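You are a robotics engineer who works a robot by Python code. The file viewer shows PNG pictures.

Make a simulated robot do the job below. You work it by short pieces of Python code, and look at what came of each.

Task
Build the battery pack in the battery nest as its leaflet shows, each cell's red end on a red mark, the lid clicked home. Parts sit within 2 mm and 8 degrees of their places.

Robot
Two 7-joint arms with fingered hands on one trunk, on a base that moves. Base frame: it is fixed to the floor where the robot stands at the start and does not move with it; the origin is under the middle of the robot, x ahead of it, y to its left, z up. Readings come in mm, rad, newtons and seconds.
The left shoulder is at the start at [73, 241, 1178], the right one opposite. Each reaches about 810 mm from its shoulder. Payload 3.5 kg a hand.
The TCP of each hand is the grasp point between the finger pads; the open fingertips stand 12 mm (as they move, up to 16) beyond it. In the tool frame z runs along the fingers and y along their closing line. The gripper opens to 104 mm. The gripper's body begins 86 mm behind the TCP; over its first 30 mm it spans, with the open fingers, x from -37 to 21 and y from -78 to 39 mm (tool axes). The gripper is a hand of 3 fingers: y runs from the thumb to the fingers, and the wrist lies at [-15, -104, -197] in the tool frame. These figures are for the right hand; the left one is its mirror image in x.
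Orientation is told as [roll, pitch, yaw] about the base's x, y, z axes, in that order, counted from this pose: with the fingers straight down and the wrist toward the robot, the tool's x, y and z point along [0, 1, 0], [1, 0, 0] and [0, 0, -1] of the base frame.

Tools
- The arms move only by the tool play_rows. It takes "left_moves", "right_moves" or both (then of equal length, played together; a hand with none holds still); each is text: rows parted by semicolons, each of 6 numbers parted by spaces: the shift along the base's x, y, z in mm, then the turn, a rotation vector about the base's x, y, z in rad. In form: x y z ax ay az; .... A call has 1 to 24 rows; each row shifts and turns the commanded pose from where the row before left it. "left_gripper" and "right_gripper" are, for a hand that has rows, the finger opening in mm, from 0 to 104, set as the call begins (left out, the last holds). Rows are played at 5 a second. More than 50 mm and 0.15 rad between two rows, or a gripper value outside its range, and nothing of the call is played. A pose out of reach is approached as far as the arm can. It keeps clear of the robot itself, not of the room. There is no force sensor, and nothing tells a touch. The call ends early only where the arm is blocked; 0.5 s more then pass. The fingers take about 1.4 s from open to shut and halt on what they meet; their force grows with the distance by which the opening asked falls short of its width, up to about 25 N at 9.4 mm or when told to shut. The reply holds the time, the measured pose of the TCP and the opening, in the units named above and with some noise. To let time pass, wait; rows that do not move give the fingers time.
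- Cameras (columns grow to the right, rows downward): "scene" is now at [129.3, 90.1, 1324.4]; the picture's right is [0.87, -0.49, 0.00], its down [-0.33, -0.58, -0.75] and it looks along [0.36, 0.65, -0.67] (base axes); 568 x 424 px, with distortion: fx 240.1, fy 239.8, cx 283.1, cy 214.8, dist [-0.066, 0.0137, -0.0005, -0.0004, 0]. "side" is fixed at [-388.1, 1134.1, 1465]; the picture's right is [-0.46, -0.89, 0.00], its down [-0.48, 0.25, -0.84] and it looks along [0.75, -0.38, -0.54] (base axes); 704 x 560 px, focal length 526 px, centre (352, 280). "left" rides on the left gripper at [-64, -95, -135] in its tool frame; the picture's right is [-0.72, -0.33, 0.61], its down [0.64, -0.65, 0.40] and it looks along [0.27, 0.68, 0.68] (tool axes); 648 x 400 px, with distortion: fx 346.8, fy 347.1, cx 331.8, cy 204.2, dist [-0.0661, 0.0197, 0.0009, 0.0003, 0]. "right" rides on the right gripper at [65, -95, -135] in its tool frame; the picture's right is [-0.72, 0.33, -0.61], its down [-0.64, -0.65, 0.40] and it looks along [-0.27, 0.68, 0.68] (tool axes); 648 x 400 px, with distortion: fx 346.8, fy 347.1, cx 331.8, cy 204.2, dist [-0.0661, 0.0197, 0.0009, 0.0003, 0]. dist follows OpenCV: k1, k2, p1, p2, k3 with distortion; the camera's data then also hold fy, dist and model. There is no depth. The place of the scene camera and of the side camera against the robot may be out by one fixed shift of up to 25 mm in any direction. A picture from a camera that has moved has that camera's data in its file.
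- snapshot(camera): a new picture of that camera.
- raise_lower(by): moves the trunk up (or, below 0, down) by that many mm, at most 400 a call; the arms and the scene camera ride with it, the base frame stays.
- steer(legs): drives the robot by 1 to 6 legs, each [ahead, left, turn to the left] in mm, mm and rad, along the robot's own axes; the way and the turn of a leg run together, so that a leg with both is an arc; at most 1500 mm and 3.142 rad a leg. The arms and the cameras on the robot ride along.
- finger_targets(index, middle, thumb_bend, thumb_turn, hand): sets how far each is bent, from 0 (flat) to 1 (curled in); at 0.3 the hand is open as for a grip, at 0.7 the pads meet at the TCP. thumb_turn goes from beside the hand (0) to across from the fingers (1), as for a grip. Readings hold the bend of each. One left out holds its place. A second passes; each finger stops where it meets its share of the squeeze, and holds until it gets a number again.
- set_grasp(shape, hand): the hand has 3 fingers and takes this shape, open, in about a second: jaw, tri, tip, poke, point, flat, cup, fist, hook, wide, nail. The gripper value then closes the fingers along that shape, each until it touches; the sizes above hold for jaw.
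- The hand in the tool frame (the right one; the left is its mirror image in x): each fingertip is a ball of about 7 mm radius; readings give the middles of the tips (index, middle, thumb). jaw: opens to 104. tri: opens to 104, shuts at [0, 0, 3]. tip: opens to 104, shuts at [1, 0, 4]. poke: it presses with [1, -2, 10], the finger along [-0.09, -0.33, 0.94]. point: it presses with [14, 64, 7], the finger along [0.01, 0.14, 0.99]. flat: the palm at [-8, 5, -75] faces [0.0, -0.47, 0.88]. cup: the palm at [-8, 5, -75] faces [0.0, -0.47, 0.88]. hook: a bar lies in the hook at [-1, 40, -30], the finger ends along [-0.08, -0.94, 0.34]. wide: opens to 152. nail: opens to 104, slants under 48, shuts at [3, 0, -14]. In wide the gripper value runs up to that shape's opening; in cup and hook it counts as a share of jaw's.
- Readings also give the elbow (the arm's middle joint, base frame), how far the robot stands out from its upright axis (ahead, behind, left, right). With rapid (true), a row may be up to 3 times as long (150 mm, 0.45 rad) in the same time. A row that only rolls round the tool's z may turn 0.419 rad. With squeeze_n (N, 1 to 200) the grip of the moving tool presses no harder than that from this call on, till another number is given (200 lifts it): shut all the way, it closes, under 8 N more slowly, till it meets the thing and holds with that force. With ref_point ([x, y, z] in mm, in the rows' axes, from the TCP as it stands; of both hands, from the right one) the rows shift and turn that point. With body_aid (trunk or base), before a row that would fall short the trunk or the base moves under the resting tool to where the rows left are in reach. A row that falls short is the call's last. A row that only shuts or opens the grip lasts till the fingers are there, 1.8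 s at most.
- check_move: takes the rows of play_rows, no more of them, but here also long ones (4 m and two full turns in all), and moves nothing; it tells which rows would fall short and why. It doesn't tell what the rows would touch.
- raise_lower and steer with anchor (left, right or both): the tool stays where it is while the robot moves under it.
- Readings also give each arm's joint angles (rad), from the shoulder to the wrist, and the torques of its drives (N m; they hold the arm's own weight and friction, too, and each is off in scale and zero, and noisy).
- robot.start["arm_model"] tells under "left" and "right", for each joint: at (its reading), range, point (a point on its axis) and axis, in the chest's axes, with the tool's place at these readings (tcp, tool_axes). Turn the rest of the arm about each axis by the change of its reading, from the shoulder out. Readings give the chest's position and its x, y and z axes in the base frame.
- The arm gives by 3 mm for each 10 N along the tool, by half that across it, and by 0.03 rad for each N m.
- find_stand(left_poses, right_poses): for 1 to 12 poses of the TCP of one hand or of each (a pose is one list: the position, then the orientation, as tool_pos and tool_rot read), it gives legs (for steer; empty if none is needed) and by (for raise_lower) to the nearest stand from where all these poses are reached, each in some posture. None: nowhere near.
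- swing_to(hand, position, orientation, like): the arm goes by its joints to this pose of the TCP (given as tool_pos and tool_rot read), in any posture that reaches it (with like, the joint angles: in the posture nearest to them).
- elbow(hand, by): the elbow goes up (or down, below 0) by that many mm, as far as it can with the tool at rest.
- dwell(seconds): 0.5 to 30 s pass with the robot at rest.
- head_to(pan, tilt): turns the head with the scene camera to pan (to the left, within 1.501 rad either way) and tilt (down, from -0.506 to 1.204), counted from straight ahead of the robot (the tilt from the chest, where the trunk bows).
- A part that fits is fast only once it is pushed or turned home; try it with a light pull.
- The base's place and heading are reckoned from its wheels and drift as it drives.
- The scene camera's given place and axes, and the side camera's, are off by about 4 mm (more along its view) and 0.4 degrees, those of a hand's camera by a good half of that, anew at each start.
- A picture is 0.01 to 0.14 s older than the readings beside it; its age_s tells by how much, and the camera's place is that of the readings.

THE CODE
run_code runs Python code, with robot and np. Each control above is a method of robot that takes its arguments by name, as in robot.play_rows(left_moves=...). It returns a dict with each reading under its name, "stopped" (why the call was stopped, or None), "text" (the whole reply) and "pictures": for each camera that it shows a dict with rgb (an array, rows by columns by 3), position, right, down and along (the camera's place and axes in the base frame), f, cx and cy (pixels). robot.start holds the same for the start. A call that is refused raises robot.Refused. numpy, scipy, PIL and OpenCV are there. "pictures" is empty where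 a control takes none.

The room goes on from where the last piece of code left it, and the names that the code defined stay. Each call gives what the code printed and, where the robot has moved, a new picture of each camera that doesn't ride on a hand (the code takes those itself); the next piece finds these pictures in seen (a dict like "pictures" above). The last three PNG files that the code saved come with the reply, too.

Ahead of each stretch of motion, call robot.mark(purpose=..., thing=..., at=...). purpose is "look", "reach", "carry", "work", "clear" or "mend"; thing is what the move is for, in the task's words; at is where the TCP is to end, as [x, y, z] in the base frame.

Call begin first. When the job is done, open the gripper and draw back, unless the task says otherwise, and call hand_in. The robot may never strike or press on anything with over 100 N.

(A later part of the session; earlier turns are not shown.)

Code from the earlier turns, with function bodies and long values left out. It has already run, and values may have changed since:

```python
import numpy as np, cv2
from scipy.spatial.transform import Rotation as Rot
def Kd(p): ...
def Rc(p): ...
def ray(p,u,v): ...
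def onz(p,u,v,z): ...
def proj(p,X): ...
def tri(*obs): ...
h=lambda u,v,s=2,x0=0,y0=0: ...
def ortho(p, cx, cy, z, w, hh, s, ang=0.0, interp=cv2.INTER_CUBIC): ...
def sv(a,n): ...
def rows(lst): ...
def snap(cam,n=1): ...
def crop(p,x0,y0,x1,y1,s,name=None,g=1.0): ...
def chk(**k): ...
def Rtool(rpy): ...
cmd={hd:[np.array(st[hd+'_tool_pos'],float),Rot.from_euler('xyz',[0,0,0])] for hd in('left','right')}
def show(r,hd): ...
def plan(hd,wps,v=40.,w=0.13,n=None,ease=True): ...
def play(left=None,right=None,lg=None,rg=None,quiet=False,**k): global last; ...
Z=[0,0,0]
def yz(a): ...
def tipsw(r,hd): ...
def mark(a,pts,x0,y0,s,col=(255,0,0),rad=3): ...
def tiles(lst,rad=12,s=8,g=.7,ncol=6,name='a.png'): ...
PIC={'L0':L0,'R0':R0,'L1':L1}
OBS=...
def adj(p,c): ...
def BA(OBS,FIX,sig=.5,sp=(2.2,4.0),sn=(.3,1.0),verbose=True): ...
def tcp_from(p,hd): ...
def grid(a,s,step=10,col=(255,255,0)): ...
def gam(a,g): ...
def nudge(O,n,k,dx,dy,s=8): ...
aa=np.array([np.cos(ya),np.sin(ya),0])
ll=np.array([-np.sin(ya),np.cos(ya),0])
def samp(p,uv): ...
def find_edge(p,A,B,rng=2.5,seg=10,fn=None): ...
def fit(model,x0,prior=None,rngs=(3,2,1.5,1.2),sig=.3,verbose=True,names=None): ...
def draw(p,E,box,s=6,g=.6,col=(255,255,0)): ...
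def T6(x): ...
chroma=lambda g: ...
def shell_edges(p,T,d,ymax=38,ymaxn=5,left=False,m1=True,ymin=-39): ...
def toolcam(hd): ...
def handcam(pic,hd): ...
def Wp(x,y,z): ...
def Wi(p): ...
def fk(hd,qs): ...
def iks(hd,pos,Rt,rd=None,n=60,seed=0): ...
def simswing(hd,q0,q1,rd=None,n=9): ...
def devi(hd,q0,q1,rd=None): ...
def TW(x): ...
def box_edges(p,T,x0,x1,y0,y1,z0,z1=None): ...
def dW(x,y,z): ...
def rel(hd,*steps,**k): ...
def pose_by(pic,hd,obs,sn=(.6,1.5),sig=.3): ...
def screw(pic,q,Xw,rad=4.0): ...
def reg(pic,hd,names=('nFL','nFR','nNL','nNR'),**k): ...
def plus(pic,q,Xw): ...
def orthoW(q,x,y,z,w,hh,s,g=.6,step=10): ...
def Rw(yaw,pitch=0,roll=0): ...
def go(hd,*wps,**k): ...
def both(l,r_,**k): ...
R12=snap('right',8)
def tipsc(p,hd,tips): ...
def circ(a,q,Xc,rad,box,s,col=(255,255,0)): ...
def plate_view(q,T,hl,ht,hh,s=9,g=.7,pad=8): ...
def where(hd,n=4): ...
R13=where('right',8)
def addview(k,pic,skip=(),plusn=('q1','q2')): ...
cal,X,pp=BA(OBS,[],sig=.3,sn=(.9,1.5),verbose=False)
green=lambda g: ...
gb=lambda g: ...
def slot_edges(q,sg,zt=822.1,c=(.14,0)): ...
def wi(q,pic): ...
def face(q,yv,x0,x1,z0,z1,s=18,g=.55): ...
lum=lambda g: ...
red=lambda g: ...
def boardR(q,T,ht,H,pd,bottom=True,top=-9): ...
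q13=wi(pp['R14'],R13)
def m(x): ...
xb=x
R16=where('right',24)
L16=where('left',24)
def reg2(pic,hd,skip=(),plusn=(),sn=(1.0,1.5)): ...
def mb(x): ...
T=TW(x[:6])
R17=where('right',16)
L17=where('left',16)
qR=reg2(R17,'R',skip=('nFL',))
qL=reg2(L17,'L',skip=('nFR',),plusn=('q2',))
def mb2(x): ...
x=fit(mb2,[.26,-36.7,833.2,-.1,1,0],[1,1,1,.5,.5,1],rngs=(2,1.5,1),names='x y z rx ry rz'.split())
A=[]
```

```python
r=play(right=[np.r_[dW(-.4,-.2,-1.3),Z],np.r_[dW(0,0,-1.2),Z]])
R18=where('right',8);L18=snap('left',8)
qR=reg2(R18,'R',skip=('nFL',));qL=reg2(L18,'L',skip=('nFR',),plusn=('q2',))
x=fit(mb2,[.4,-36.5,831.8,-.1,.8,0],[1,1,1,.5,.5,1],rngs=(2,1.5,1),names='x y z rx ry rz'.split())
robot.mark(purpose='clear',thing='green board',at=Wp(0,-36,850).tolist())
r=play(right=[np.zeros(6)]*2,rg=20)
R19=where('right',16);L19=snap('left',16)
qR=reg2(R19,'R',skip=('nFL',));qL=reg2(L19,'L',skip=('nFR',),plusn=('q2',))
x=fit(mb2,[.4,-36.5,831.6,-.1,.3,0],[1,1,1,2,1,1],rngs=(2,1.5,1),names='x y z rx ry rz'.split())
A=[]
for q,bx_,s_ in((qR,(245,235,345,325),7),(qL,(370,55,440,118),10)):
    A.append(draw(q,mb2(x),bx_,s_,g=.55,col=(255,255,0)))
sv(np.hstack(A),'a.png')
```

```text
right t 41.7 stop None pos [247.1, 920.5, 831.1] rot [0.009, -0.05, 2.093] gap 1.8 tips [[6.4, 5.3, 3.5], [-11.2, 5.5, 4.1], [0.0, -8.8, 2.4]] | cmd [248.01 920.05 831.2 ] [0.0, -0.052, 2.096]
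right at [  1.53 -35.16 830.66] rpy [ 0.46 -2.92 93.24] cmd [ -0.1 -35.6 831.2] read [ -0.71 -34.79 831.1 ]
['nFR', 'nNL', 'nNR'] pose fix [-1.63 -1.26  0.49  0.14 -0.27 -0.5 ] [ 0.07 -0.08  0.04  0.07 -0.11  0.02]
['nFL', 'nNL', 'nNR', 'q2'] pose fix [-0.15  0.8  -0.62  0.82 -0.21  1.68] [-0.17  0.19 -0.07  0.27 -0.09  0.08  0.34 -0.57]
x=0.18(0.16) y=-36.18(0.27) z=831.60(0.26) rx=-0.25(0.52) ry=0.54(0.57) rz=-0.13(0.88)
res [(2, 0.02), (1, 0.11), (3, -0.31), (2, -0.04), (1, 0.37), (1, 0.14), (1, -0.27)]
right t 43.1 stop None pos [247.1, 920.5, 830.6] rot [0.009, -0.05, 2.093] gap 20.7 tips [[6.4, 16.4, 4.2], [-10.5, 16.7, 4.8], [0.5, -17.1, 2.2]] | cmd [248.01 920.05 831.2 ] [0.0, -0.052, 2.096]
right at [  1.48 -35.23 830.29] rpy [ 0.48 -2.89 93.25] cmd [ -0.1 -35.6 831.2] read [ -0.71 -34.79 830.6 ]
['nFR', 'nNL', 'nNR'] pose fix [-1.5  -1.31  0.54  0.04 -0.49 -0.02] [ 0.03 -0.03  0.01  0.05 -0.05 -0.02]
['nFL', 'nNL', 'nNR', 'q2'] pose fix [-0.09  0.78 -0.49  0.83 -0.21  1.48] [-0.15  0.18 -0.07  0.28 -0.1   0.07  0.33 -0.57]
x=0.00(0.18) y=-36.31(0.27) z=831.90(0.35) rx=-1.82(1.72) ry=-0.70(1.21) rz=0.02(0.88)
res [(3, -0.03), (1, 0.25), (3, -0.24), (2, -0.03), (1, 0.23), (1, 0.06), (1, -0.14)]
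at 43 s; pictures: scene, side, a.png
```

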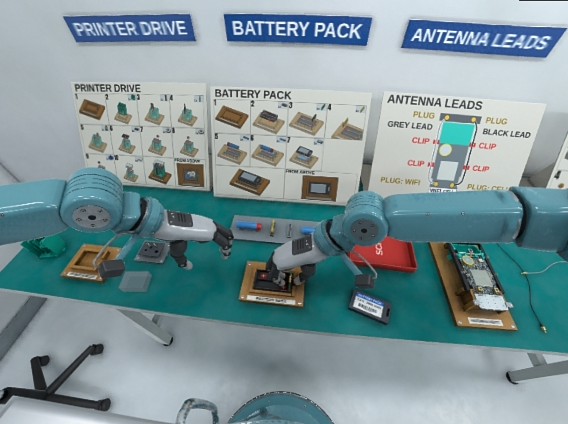

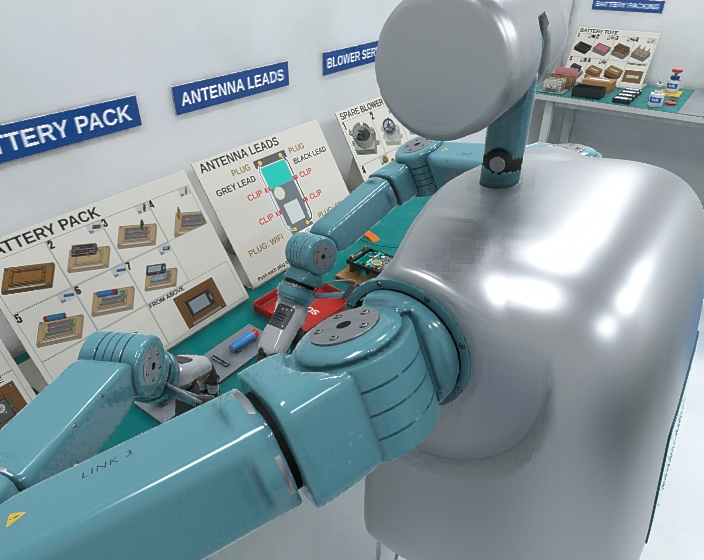

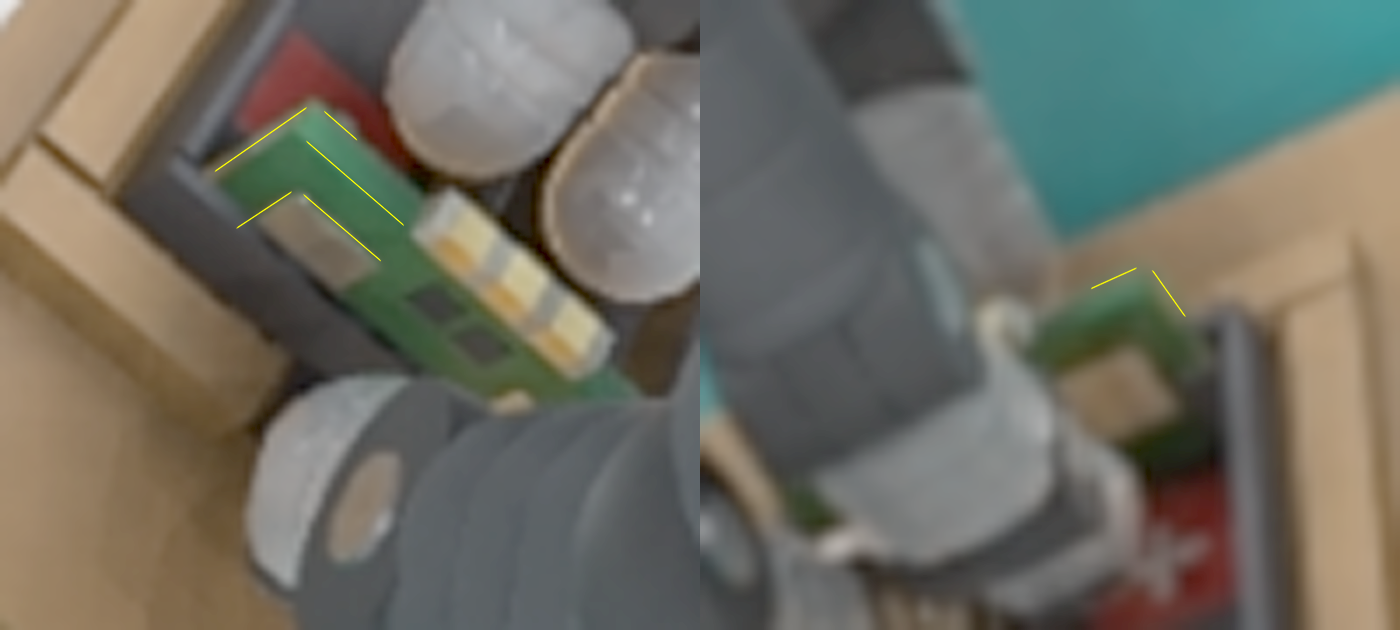

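```python
robot.mark(purpose='reach',thing='yellow contact plate',at=Wp(149.5,22,824).tolist())
lw=[((70,95,880),(-75,-1.5)),((149.5,22.2,858),(-90,-3)),((149.5,22.2,840),None)]
lr=go('left',*lw,v=32)
rr=go('right',((0,-36,858),None),((0,-135,885),(60,0)),n=len(lr),v=25)
lr+=[np.r_[dW(0,0,-7),Z],np.r_[dW(0,0,-6),Z],np.r_[dW(0,0,-3),Z]];rr+=[np.zeros(6)]*3
c=chk(left_moves=rows(lr),right_moves=rows(rr));print(len(lr),c)
if c.startswith('every'):
    r=play(left=lr,right=rr,lg=16);print(r['left_joint angles'],r['right_joint angles'])
    L20=where('left',12);R20=where('right',16)
    qL=reg2(L20,'L',skip=('nNL','nNR'));Ty=TW([149.8,22.1,824.2,0,0,0])
    sv(draw(qL,box_edges(qL,Ty,-19,19,-1.5,1.5,-18,0),(270,210,410,350),6,g=.7,col=(255,0,255)),'a.png');crop(R20,0,0,648,400,2,'b.png')
```

```text
12 every row is in reach
left t 45.8 stop None pos [355.0, 1039.1, 824.0] rot [-0.004, -0.053, -1.104] gap 15.3 tips [[-5.7, 15.9, 4.1], [10.6, 15.2, 3.9], [0.6, -15.9, 1.8]] | cmd [ 355.68 1038.91  824.  ] [-0.0, -0.052, -1.105]
right t 45.8 stop None pos [292.3, 830.1, 884.4] rot [0.002, 0.001, 1.517] gap 21.4 tips [[6.5, 16.8, 4.1], [-10.5, 16.7, 4.8], [0.5, -17.1, 2.2]] | cmd [292.76 831.29 885.  ] [-0.0, -0.0, 1.513]
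[1.304, 0.452, -1.395, 1.18, 1.841, -1.012, -1.079] [1.587, 0.845, -1.792, 2.257, 0.963, -0.805, 0.565]
left at [149.02  22.07 824.68] rpy [ -0.2   -2.93 -89.84] cmd [149.5  22.2 824. ] read [148.98  22.68 824.  ]
right at [   0.53 -135.18  884.6 ] rpy [ 0.09  0.11 60.19] cmd [   0. -135.  885.] read [  -0.95 -135.86  884.4 ]
['nFL', 'nFR'] pose fix [-0.37  0.6   0.26  0.6   0.03  0.62] [-0.02  0.03  0.02 -0.04]
at 46 s; pictures: scene, side, a.png, b.png
```

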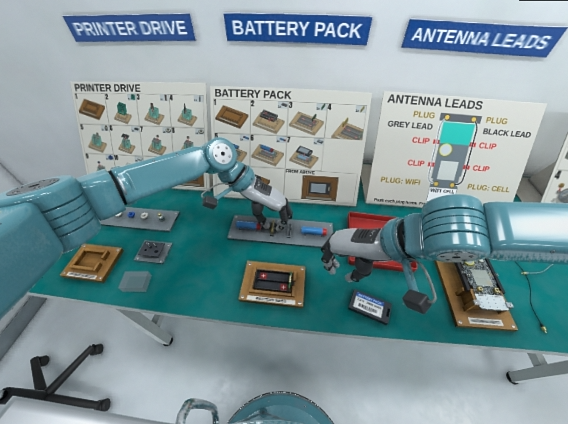

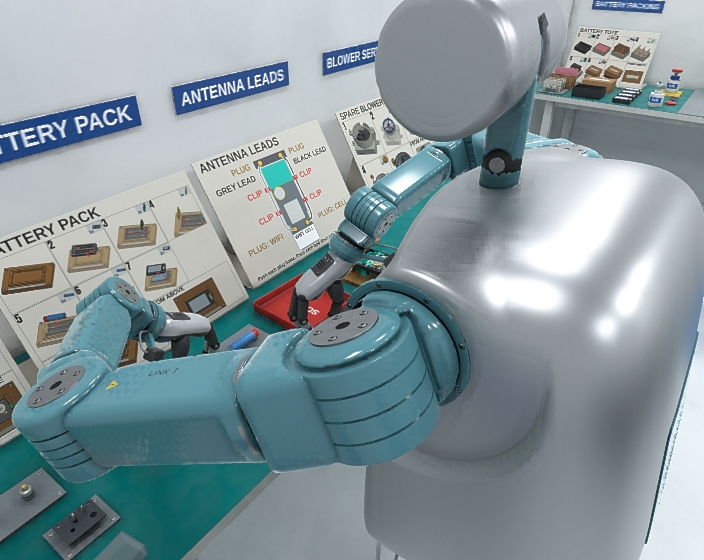

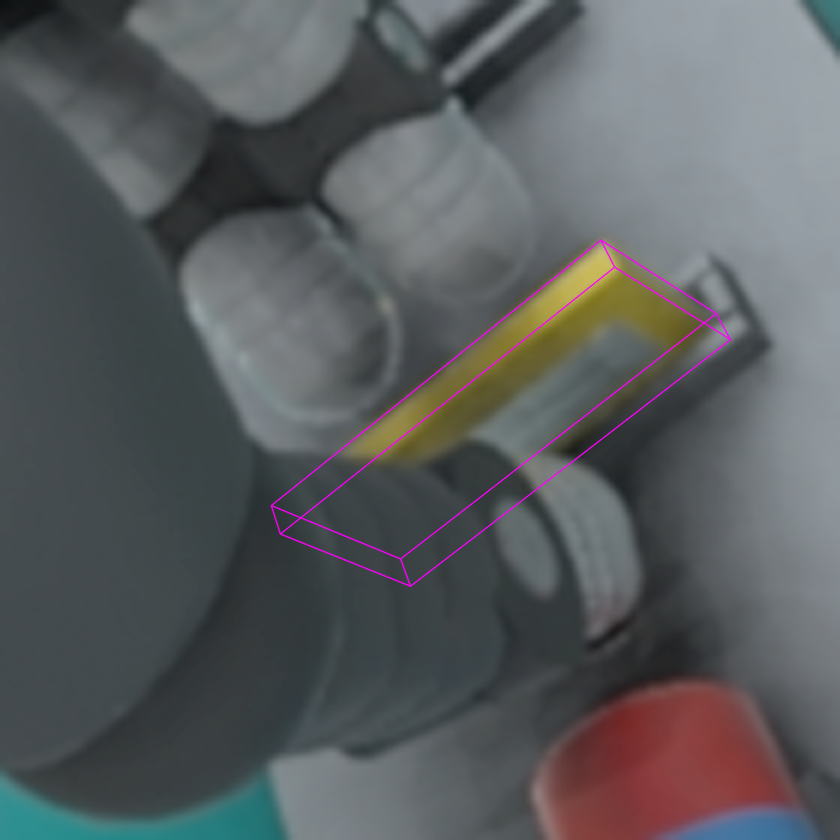

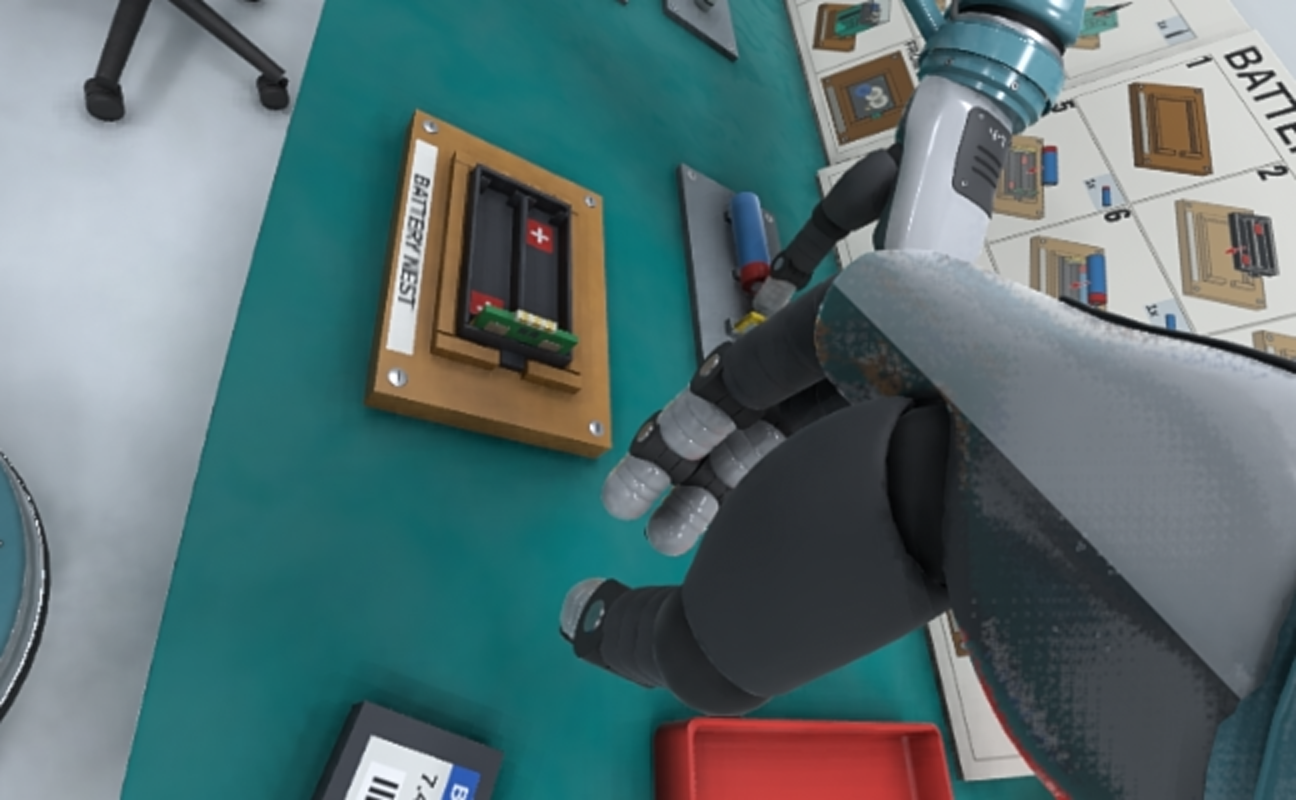

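```python
r=play(left=[np.zeros(6)]*2,lg=0,squeeze_n=10)
L21=snap('left',4)
robot.mark(purpose='carry',thing='yellow contact plate',at=Wp(0,35.7,831).tolist())
def chain(hd,*parts):
    """parts: (waypoints, kwargs); joined into one run"""
    sv_=[cmd[hd][0].copy(),cmd[hd][1]];out=[]
    for w,k in parts:
        rw=go(hd,*w,**k);out+=rw
        for x in rw: cmd[hd][0]=cmd[hd][0]+x[:3];cmd[hd][1]=Rot.from_rotvec(x[3:])*cmd[hd][1]
    cmd[hd]=sv_;return out
lr=chain('left',([((149.5,22.2,838),None)],dict(n=2)),([((125,25,857),None),((25,34,857),(-93,-3)),((-.2,35.7,843.5),(-93.2,-3))],dict(v=30)))
r=play(left=lr)
L22=where('left',24);R22=where('right',24)
qL=reg2(L22,'L',skip=('nFR',));qR=reg2(R22,'R',skip=('nFL',),plusn=('q2',))
sv(np.hstack([crop(L22,315,225,415,325,7,g=.6),crop(R22,215,45,285,115,10,g=.6)]),'a.png')
sv(np.hstack([face(qL,38.2,-25,25,815,850,14),face(qR,35.2,-25,25,815,850,14)]),'b.png')
```

```text
left t 46.9 stop None pos [354.9, 1039.2, 824.1] rot [-0.004, -0.051, -1.103] gap 0.0 tips [[-5.8, 6.4, 3.9], [10.6, 5.6, 3.9], [0.4, -7.4, 3.1]] | cmd [ 355.68 1038.91  824.  ] [-0.0, -0.052, -1.105]
left t 49.4 stop None pos [215.9, 984.3, 844.5] rot [-0.003, -0.052, -1.154] gap 0.0 tips [[-5.8, 6.4, 3.9], [10.6, 5.6, 3.9], [0.4, -7.4, 3.1]] | cmd [215.88 983.7  843.5 ] [-0.0, -0.052, -1.16]
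left at [  1.33  35.64 845.26] rpy [ -0.16  -2.95 -92.9 ] cmd [ -0.2  35.7 843.5] read [  0.09  36.22 844.5 ]
right at [   0.51 -135.14  884.7 ] rpy [ 0.09  0.1  60.21] cmd [   0. -135.  885.] read [  -0.99 -135.73  884.4 ]
['nFL', 'nNL', 'nNR'] pose fix [ 0.94 -0.14 -0.05  0.75 -0.75 -0.46] [ 0.01 -0.12  0.1   0.1  -0.15  0.01]
['nFR', 'nNL', 'nNR', 'q2'] pose fix [-0.93 -0.42  0.57 -0.58 -0.88 -0.19] [ 0.13 -0.01  0.11 -0.04 -0.02 -0.06 -0.26  0.13]
at 49 s; pictures: scene, side, a.png, b.png
```

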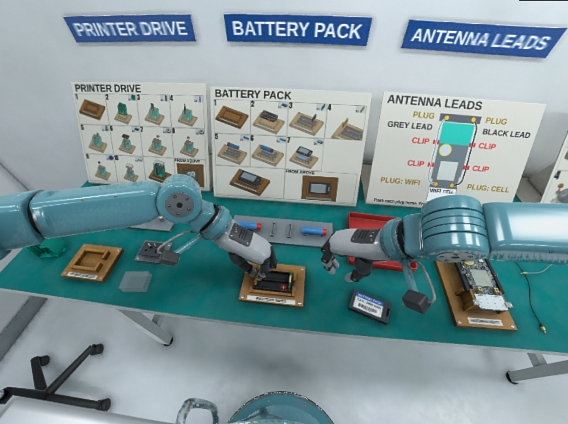

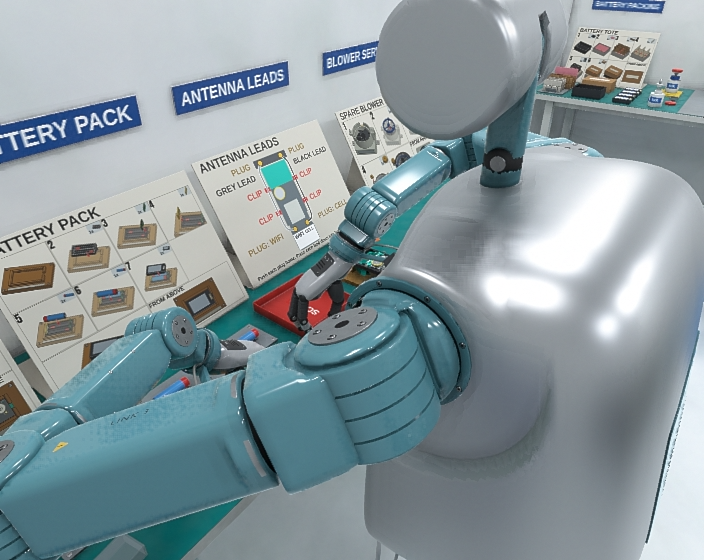

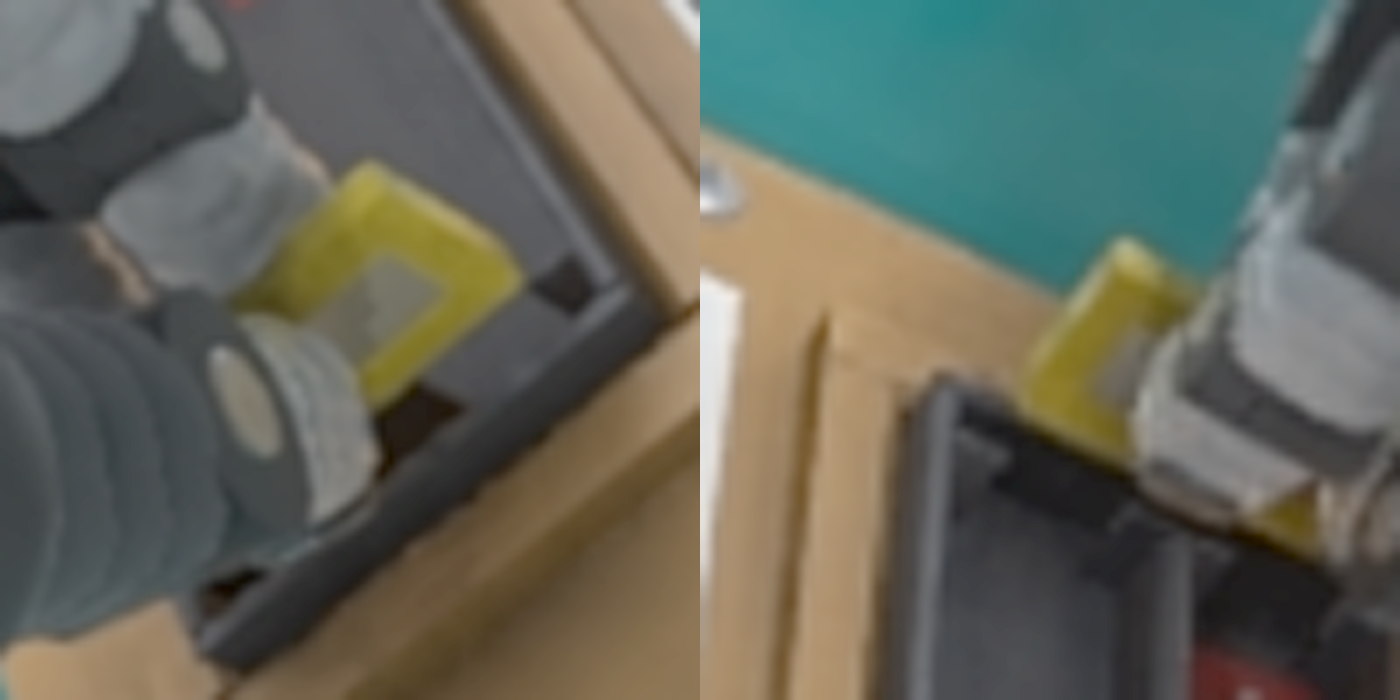

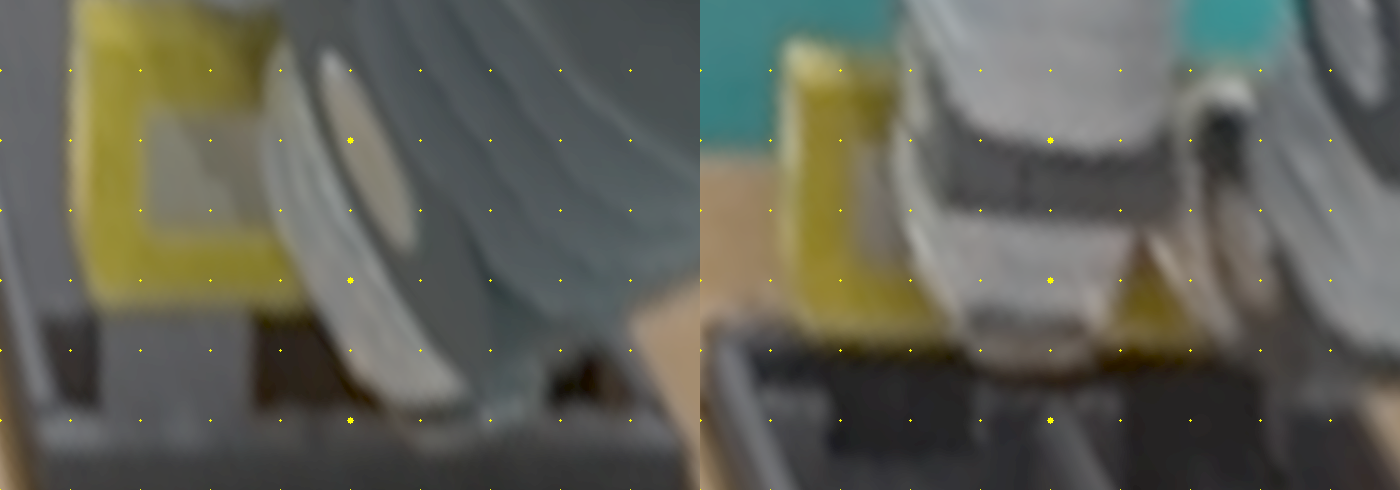

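```python
yel=lambda g:np.abs(.5*g[:,0]+.5*g[:,1]-g[:,2])
def my(x,bottom=True):
    T=TW(x[:6]);ht,H,hl=1.5,x[6],19
    E=[(qL,T(-hl+1,-ht,0),T(-14,-ht,0),yel),(qL,T(-hl,-ht,-9),T(-hl,-ht,-1),yel),(qR,T(-hl+1,ht,0),T(-14,ht,0),chroma),(qR,T(-hl,ht,-5),T(-hl,ht,-1),chroma)]
    if bottom: E+=[(qL,T(-hl+1,ht,-H),T(-4,ht,-H),yel),(qL,T(-hl,-ht,-H+1),T(-hl,-ht,-9),yel),(qR,T(-hl+1,-ht,-H),T(-8,-ht,-H),yel),(qR,T(3,-ht,-H),T(9,-ht,-H),yel),(qR,T(-hl,ht,-H+1),T(-hl,ht,-9),yel)]
    return E
x=fit(my,[1.6,35.7,844,0,3.3,-.7,18],[1,1,1,3,3,3,.5],rngs=(2,1.5,1.2),names='x y z rx ry rz H'.split());xy=x
T=TW(x[:6]);print([Wi(T(s_,0,-x[6])) for s_ in(-19,0,19)])
sv(np.hstack([draw(qL,my(x)+slot_edges(qL,1),(315,225,415,325),7,g=.6,col=(255,0,255)),draw(qR,my(x)+slot_edges(qR,1),(215,45,285,115),10,g=.6,col=(255,0,255))]),'a.png')
```

```text
x=1.03(0.15) y=35.17(0.31) z=844.77(0.28) rx=0.45(0.80) ry=1.72(0.77) rz=-1.34(0.88) H=18.15(0.24)
res [(1, -0.1), (2, -0.0), (1, -0.01), (1, 0.63), (5, 0.01), (2, 0.03), (2, 0.02), (1, -0.05), (1, -0.24)]
[array([-18.5 ,  35.77, 827.2 ]), array([  0.49,  35.33, 826.62]), array([ 19.48,  34.88, 826.05])]
at 49 s; pictures: a.png
```

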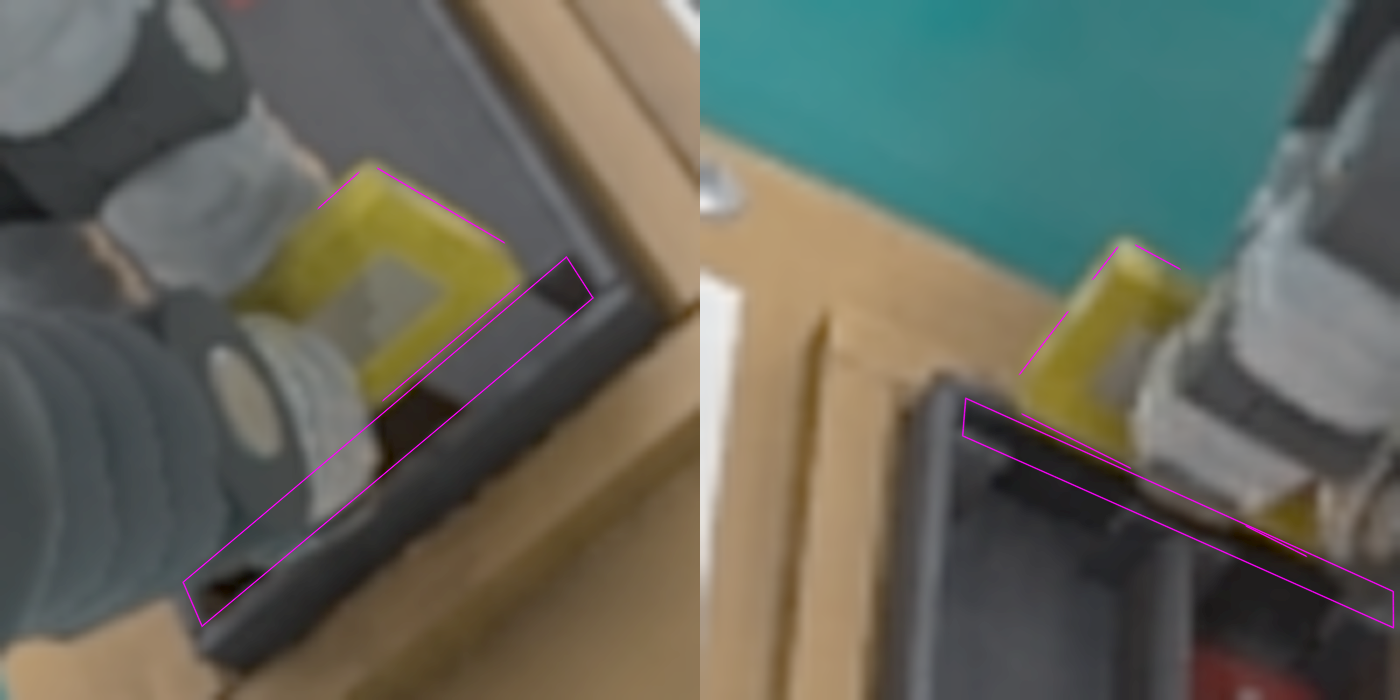

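```python
def rW(rx,ry,rz): return np.radians(aa*rx+ll*ry+np.array([0,0,rz],float))
r=play(left=plan('left',[(cmd['left'][0]+dW(-1,1.4,-3),rW(0,-2,1.1))],n=2))
L23=where('left',24);R23=snap('right',24)
qL=reg2(L23,'L',skip=('nFR',));qR=reg2(R23,'R',skip=('nFL',),plusn=('q2',))
x=fit(lambda x:my(np.r_[x,18.15]),[.1,36.6,841.7,.45,0,-.2],[1,1,1,.7,1,1],rngs=(2,1.5,1.2),names='x y z rx ry rz'.split());x=np.r_[x,18.15]
T=TW(x[:6]);print([Wi(T(s_,0,-x[6])) for s_ in(-19,0,19)])
sv(np.hstack([draw(qL,my(x)+slot_edges(qL,1),(315,225,415,325),7,g=.6,col=(255,0,255)),draw(qR,my(x)+slot_edges(qR,1),(215,45,285,115),10,g=.6,col=(255,0,255))]),'a.png')
sv(np.hstack([face(qL,38.2,-25,25,815,850,14),face(qR,35.2,-25,25,815,850,14)]),'b.png')
```

```text
left t 50.2 stop None pos [213.9, 985.6, 840.8] rot [0.03, -0.057, -1.144] gap 0.0 tips [[-5.8, 6.4, 3.9], [10.6, 5.6, 3.9], [0.4, -7.4, 3.1]] | cmd [214.36 984.5  840.5 ] [0.035, -0.051, -1.143]
left at [  0.15  37.04 842.27] rpy [  1.76  -3.28 -92.15] cmd [ -1.2  37.1 840.5] read [ -1.12  38.28 840.8 ]
['nFL', 'nNL', 'nNR'] pose fix [ 1.07  0.47 -0.14  0.98  0.32  0.76] [-0.01 -0.09  0.05  0.1  -0.04 -0.03]
['nFR', 'nNL', 'nNR', 'q2'] pose fix [-0.81 -0.37  0.59 -0.53 -1.11 -0.46] [ 0.15 -0.    0.11 -0.06  0.01 -0.07 -0.3   0.15]
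x=0.05(0.13) y=37.20(0.22) z=841.49(0.17) rx=0.26(0.51) ry=-0.20(0.60) rz=-0.21(0.69)
res [(1, -0.03), (2, 0.05), (1, 0.04), (1, 0.65), (5, -0.0), (2, 0.11), (2, -0.11), (1, -0.0), (1, 0.07)]
[array([-18.88,  37.35, 823.27]), array([  0.12,  37.28, 823.34]), array([ 19.12,  37.21, 823.4 ])]
at 50 s; pictures: scene, side, a.png, b.png
```

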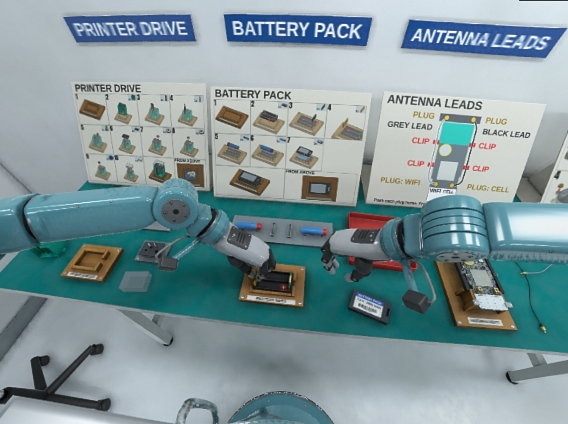

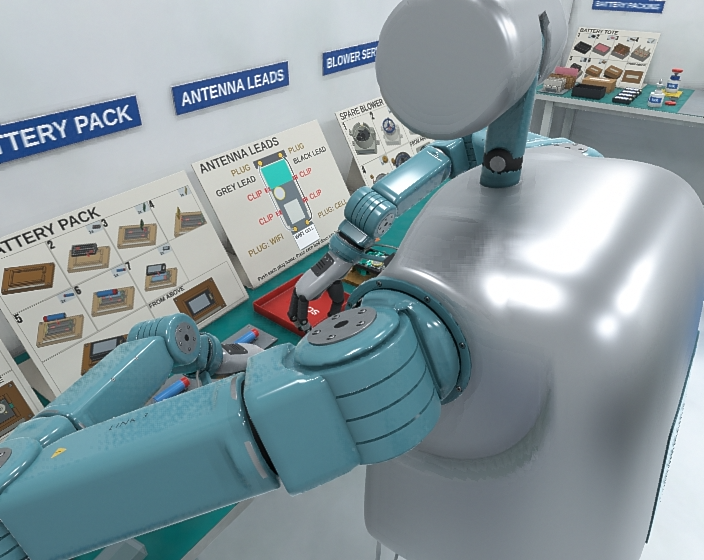

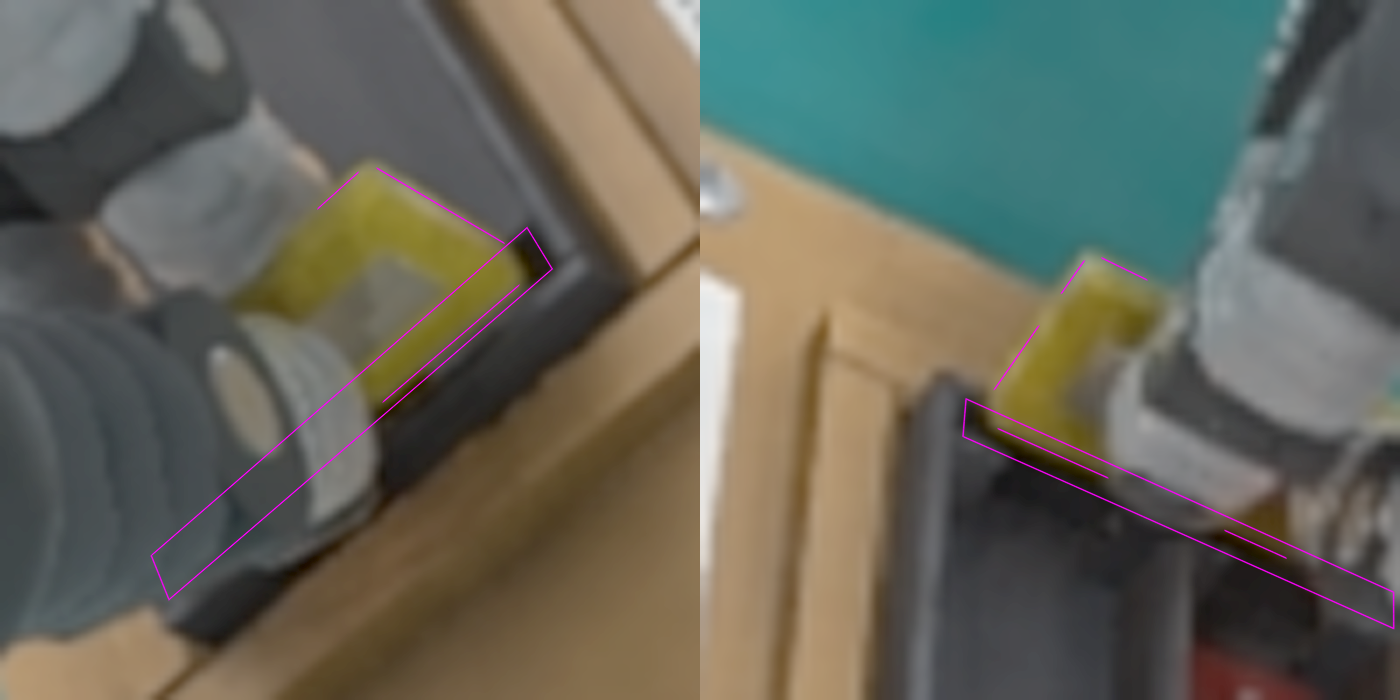

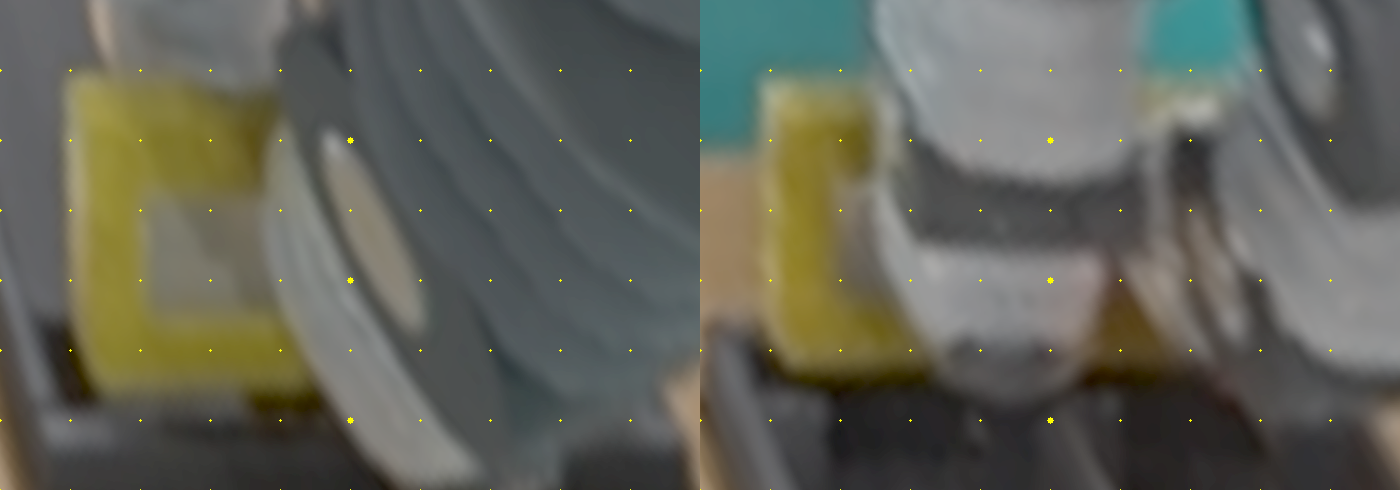

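```python
r=play(left=[np.r_[dW(0,-.6,-.2),Z]]+[np.r_[dW(0,0,-d),Z] for d in(1.6,2.2,2.2,2.2,1.4)])
L24=where('left',16);R24=snap('right',16)
qL=reg2(L24,'L',skip=('nFR',));qR=reg2(R24,'R',skip=('nFL',))
x=fit(lambda x:my(np.r_[x,18.15],False),[.1,36.7,832,.25,0,-.2],[1,1,1,.7,1,1],rngs=(2,1.5,1.2),names='x y z rx ry rz'.split());x=np.r_[x,18.15]
sv(np.hstack([draw(qL,my(x,False),(315,225,415,325),7,g=.6,col=(255,0,255)),draw(qR,my(x,False),(215,45,285,115),10,g=.6,col=(255,0,255))]),'a.png')
```

```text
left t 51.7 stop None pos [213.5, 984.7, 830.9] rot [0.033, -0.051, -1.141] gap 0.0 tips [[-5.8, 6.4, 3.9], [10.6, 5.6, 3.9], [0.4, -7.4, 3.1]] | cmd [214.63 983.97 830.7 ] [0.035, -0.051, -1.143]
left at [ -1.05  37.7  831.31] rpy [  1.81  -2.93 -92.11] cmd [ -1.2  36.5 830.7] read [ -1.88  37.66 830.9 ]
['nFL', 'nNL', 'nNR'] pose fix [-0.14 -0.24 -0.11  0.32 -0.32  1.04] [-0.07 -0.08  0.08  0.05 -0.03  0.03]
['nFR', 'nNL', 'nNR'] pose fix [-0.88 -0.33  0.38 -0.64 -0.27  0.06] [ 0.02  0.02 -0.    0.06 -0.03 -0.07]
x=-0.59(0.33) y=36.90(0.71) z=831.59(0.84) rx=0.24(0.70) ry=-0.03(0.95) rz=-0.26(0.98)
res [(1, 0.03), (2, -0.01), None, None]
at 52 s; pictures: scene, side, a.png
```

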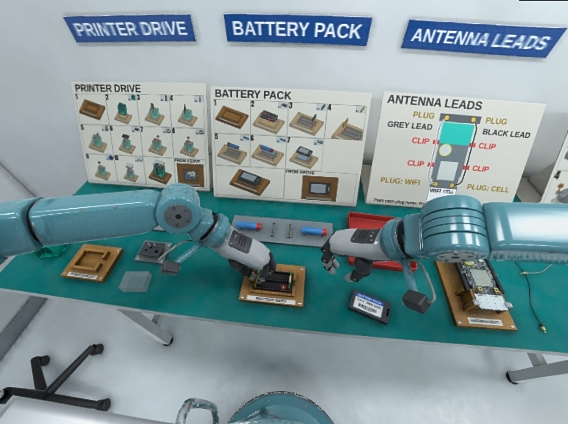

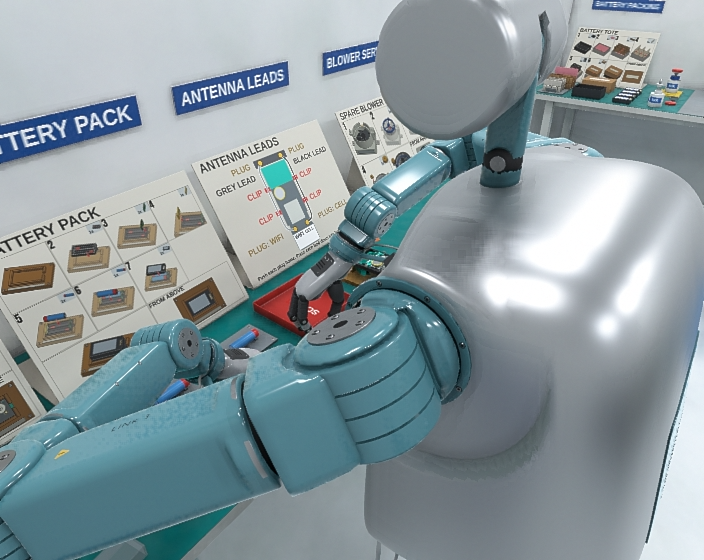

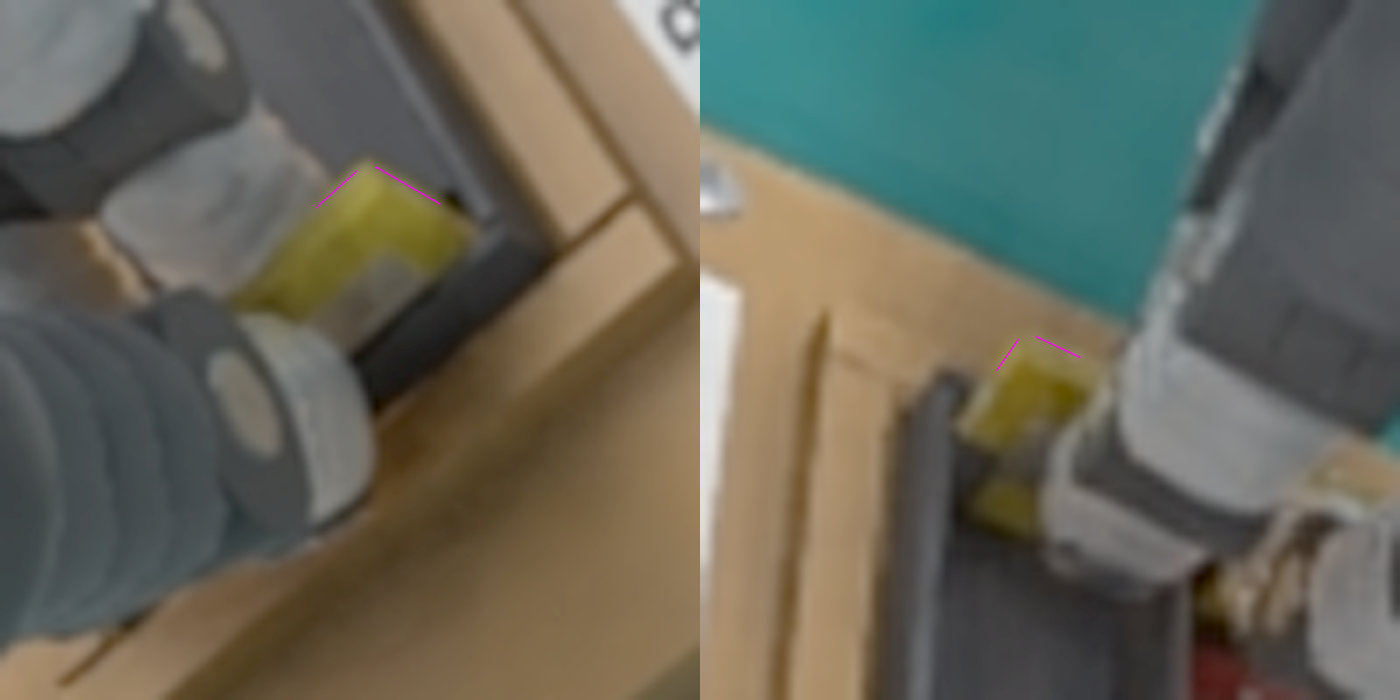

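```python
robot.mark(purpose='clear',thing='yellow contact plate',at=Wp(0,36,850).tolist())
r=play(left=[np.zeros(6)],lg=20)
L25=snap('left',8);R25=snap('right',8)
addview('R20',R20,plusn=('q2',));addview('L20',L20,skip=('nNL','nNR'),plusn=())
q=adj(R12,cal['R'])
cal,X,pp=BA(OBS,[],sig=.3,sn=(.9,1.5),verbose=False);print(cal)
for n in('nFL','nFR','nNL','nNR','q1','q2','tNR'): print(n,Wi(X[n]))
for k in PIC: samp(PIC[k],np.zeros((1,2)));pp[k]['_f']=PIC[k]['_f']
def cyl(q,T,hl,rad,ends=True,yr=None):
    """silhouette lines of a cylinder along local y"""
    c=T(0,0,0);ax=T(0,1,0)-c;d=q['position']-c;d-=ax*(d@ax);D=np.linalg.norm(d);d/=D;e=np.cross(ax,d)
    s=rad/D;E=[];y0,y1=yr or(-hl,hl)
    for sg in(1,-1):
        o=rad*(d*s+sg*e*np.sqrt(1-s*s));E.append((q,c+o+ax*y0,c+o+ax*y1))
    if ends:
        t=np.linspace(0,2*np.pi,25)
        for y in(-hl,hl): E+=[(q,T(rad*np.cos(t[i]),y,rad*np.sin(t[i])),T(rad*np.cos(t[i+1]),y,rad*np.sin(t[i+1]))) for i in range(24)]
    return E
def cell_view(q,T,s=6,g=.8,hl=32.5,rad=9,sz=480):
    E=cyl(q,T,hl,rad);uv=proj(q,[e[1] for e in E]);c=(uv.min(0)+uv.max(0))/2;r_=int(sz/2/s)
    x0,y0=max(0,int(c[0])-r_),max(0,int(c[1])-r_);x0=min(x0,648-2*r_);y0=min(y0,400-2*r_)
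    return draw(q,E,(x0,y0,x0+2*r_,y0+2*r_),s,g=g,col=(255,255,0))
TA=TW([149.8,86,814.5,0,0,0]);TB=TW([149.8,-86,814.5,0,0,0])
sv(np.vstack([np.hstack([cell_view(pp[k],TA) for k in('R6','R12','R20')]),np.hstack([cell_view(pp[k],TB) for k in('R6','L6','L12')])]),'a.png')
sv(np.hstack([crop(L25,315,225,415,325,6,g=.6),crop(R25,215,45,315,145,6,g=.6)]),'b.png')
```

```text
left t 53.1 stop None pos [213.6, 984.6, 831.0] rot [0.033, -0.051, -1.141] gap 18.4 tips [[-6.1, 17.4, 4.3], [10.1, 16.5, 3.6], [0.4, -16.0, 3.4]] | cmd [214.63 983.97 830.7 ] [0.035, -0.051, -1.143]
R20 ['nFL', 'nFR', 'nNL', 'nNR', 'q2']
L20 ['nFL', 'nFR']
{'L': array([ 0.74, -0.2 ,  1.02,  3.01, -3.58,  0.97]), 'R': array([ 2.54, -1.38,  1.37, -2.63,  3.21, -3.58])}
nFL [ 39.36  61.25 812.27]
nFR [ 39.34 -60.97 812.18]
nNL [-40.81  61.28 812.09]
nNR [-40.85 -61.12 812.27]
q1 [-10.91 -23.93 814.01]
q2 [ 11.1   24.03 814.06]
tNR [ 115.68 -128.18  805.81]
at 53 s; pictures: scene, side, a.png, b.png
```

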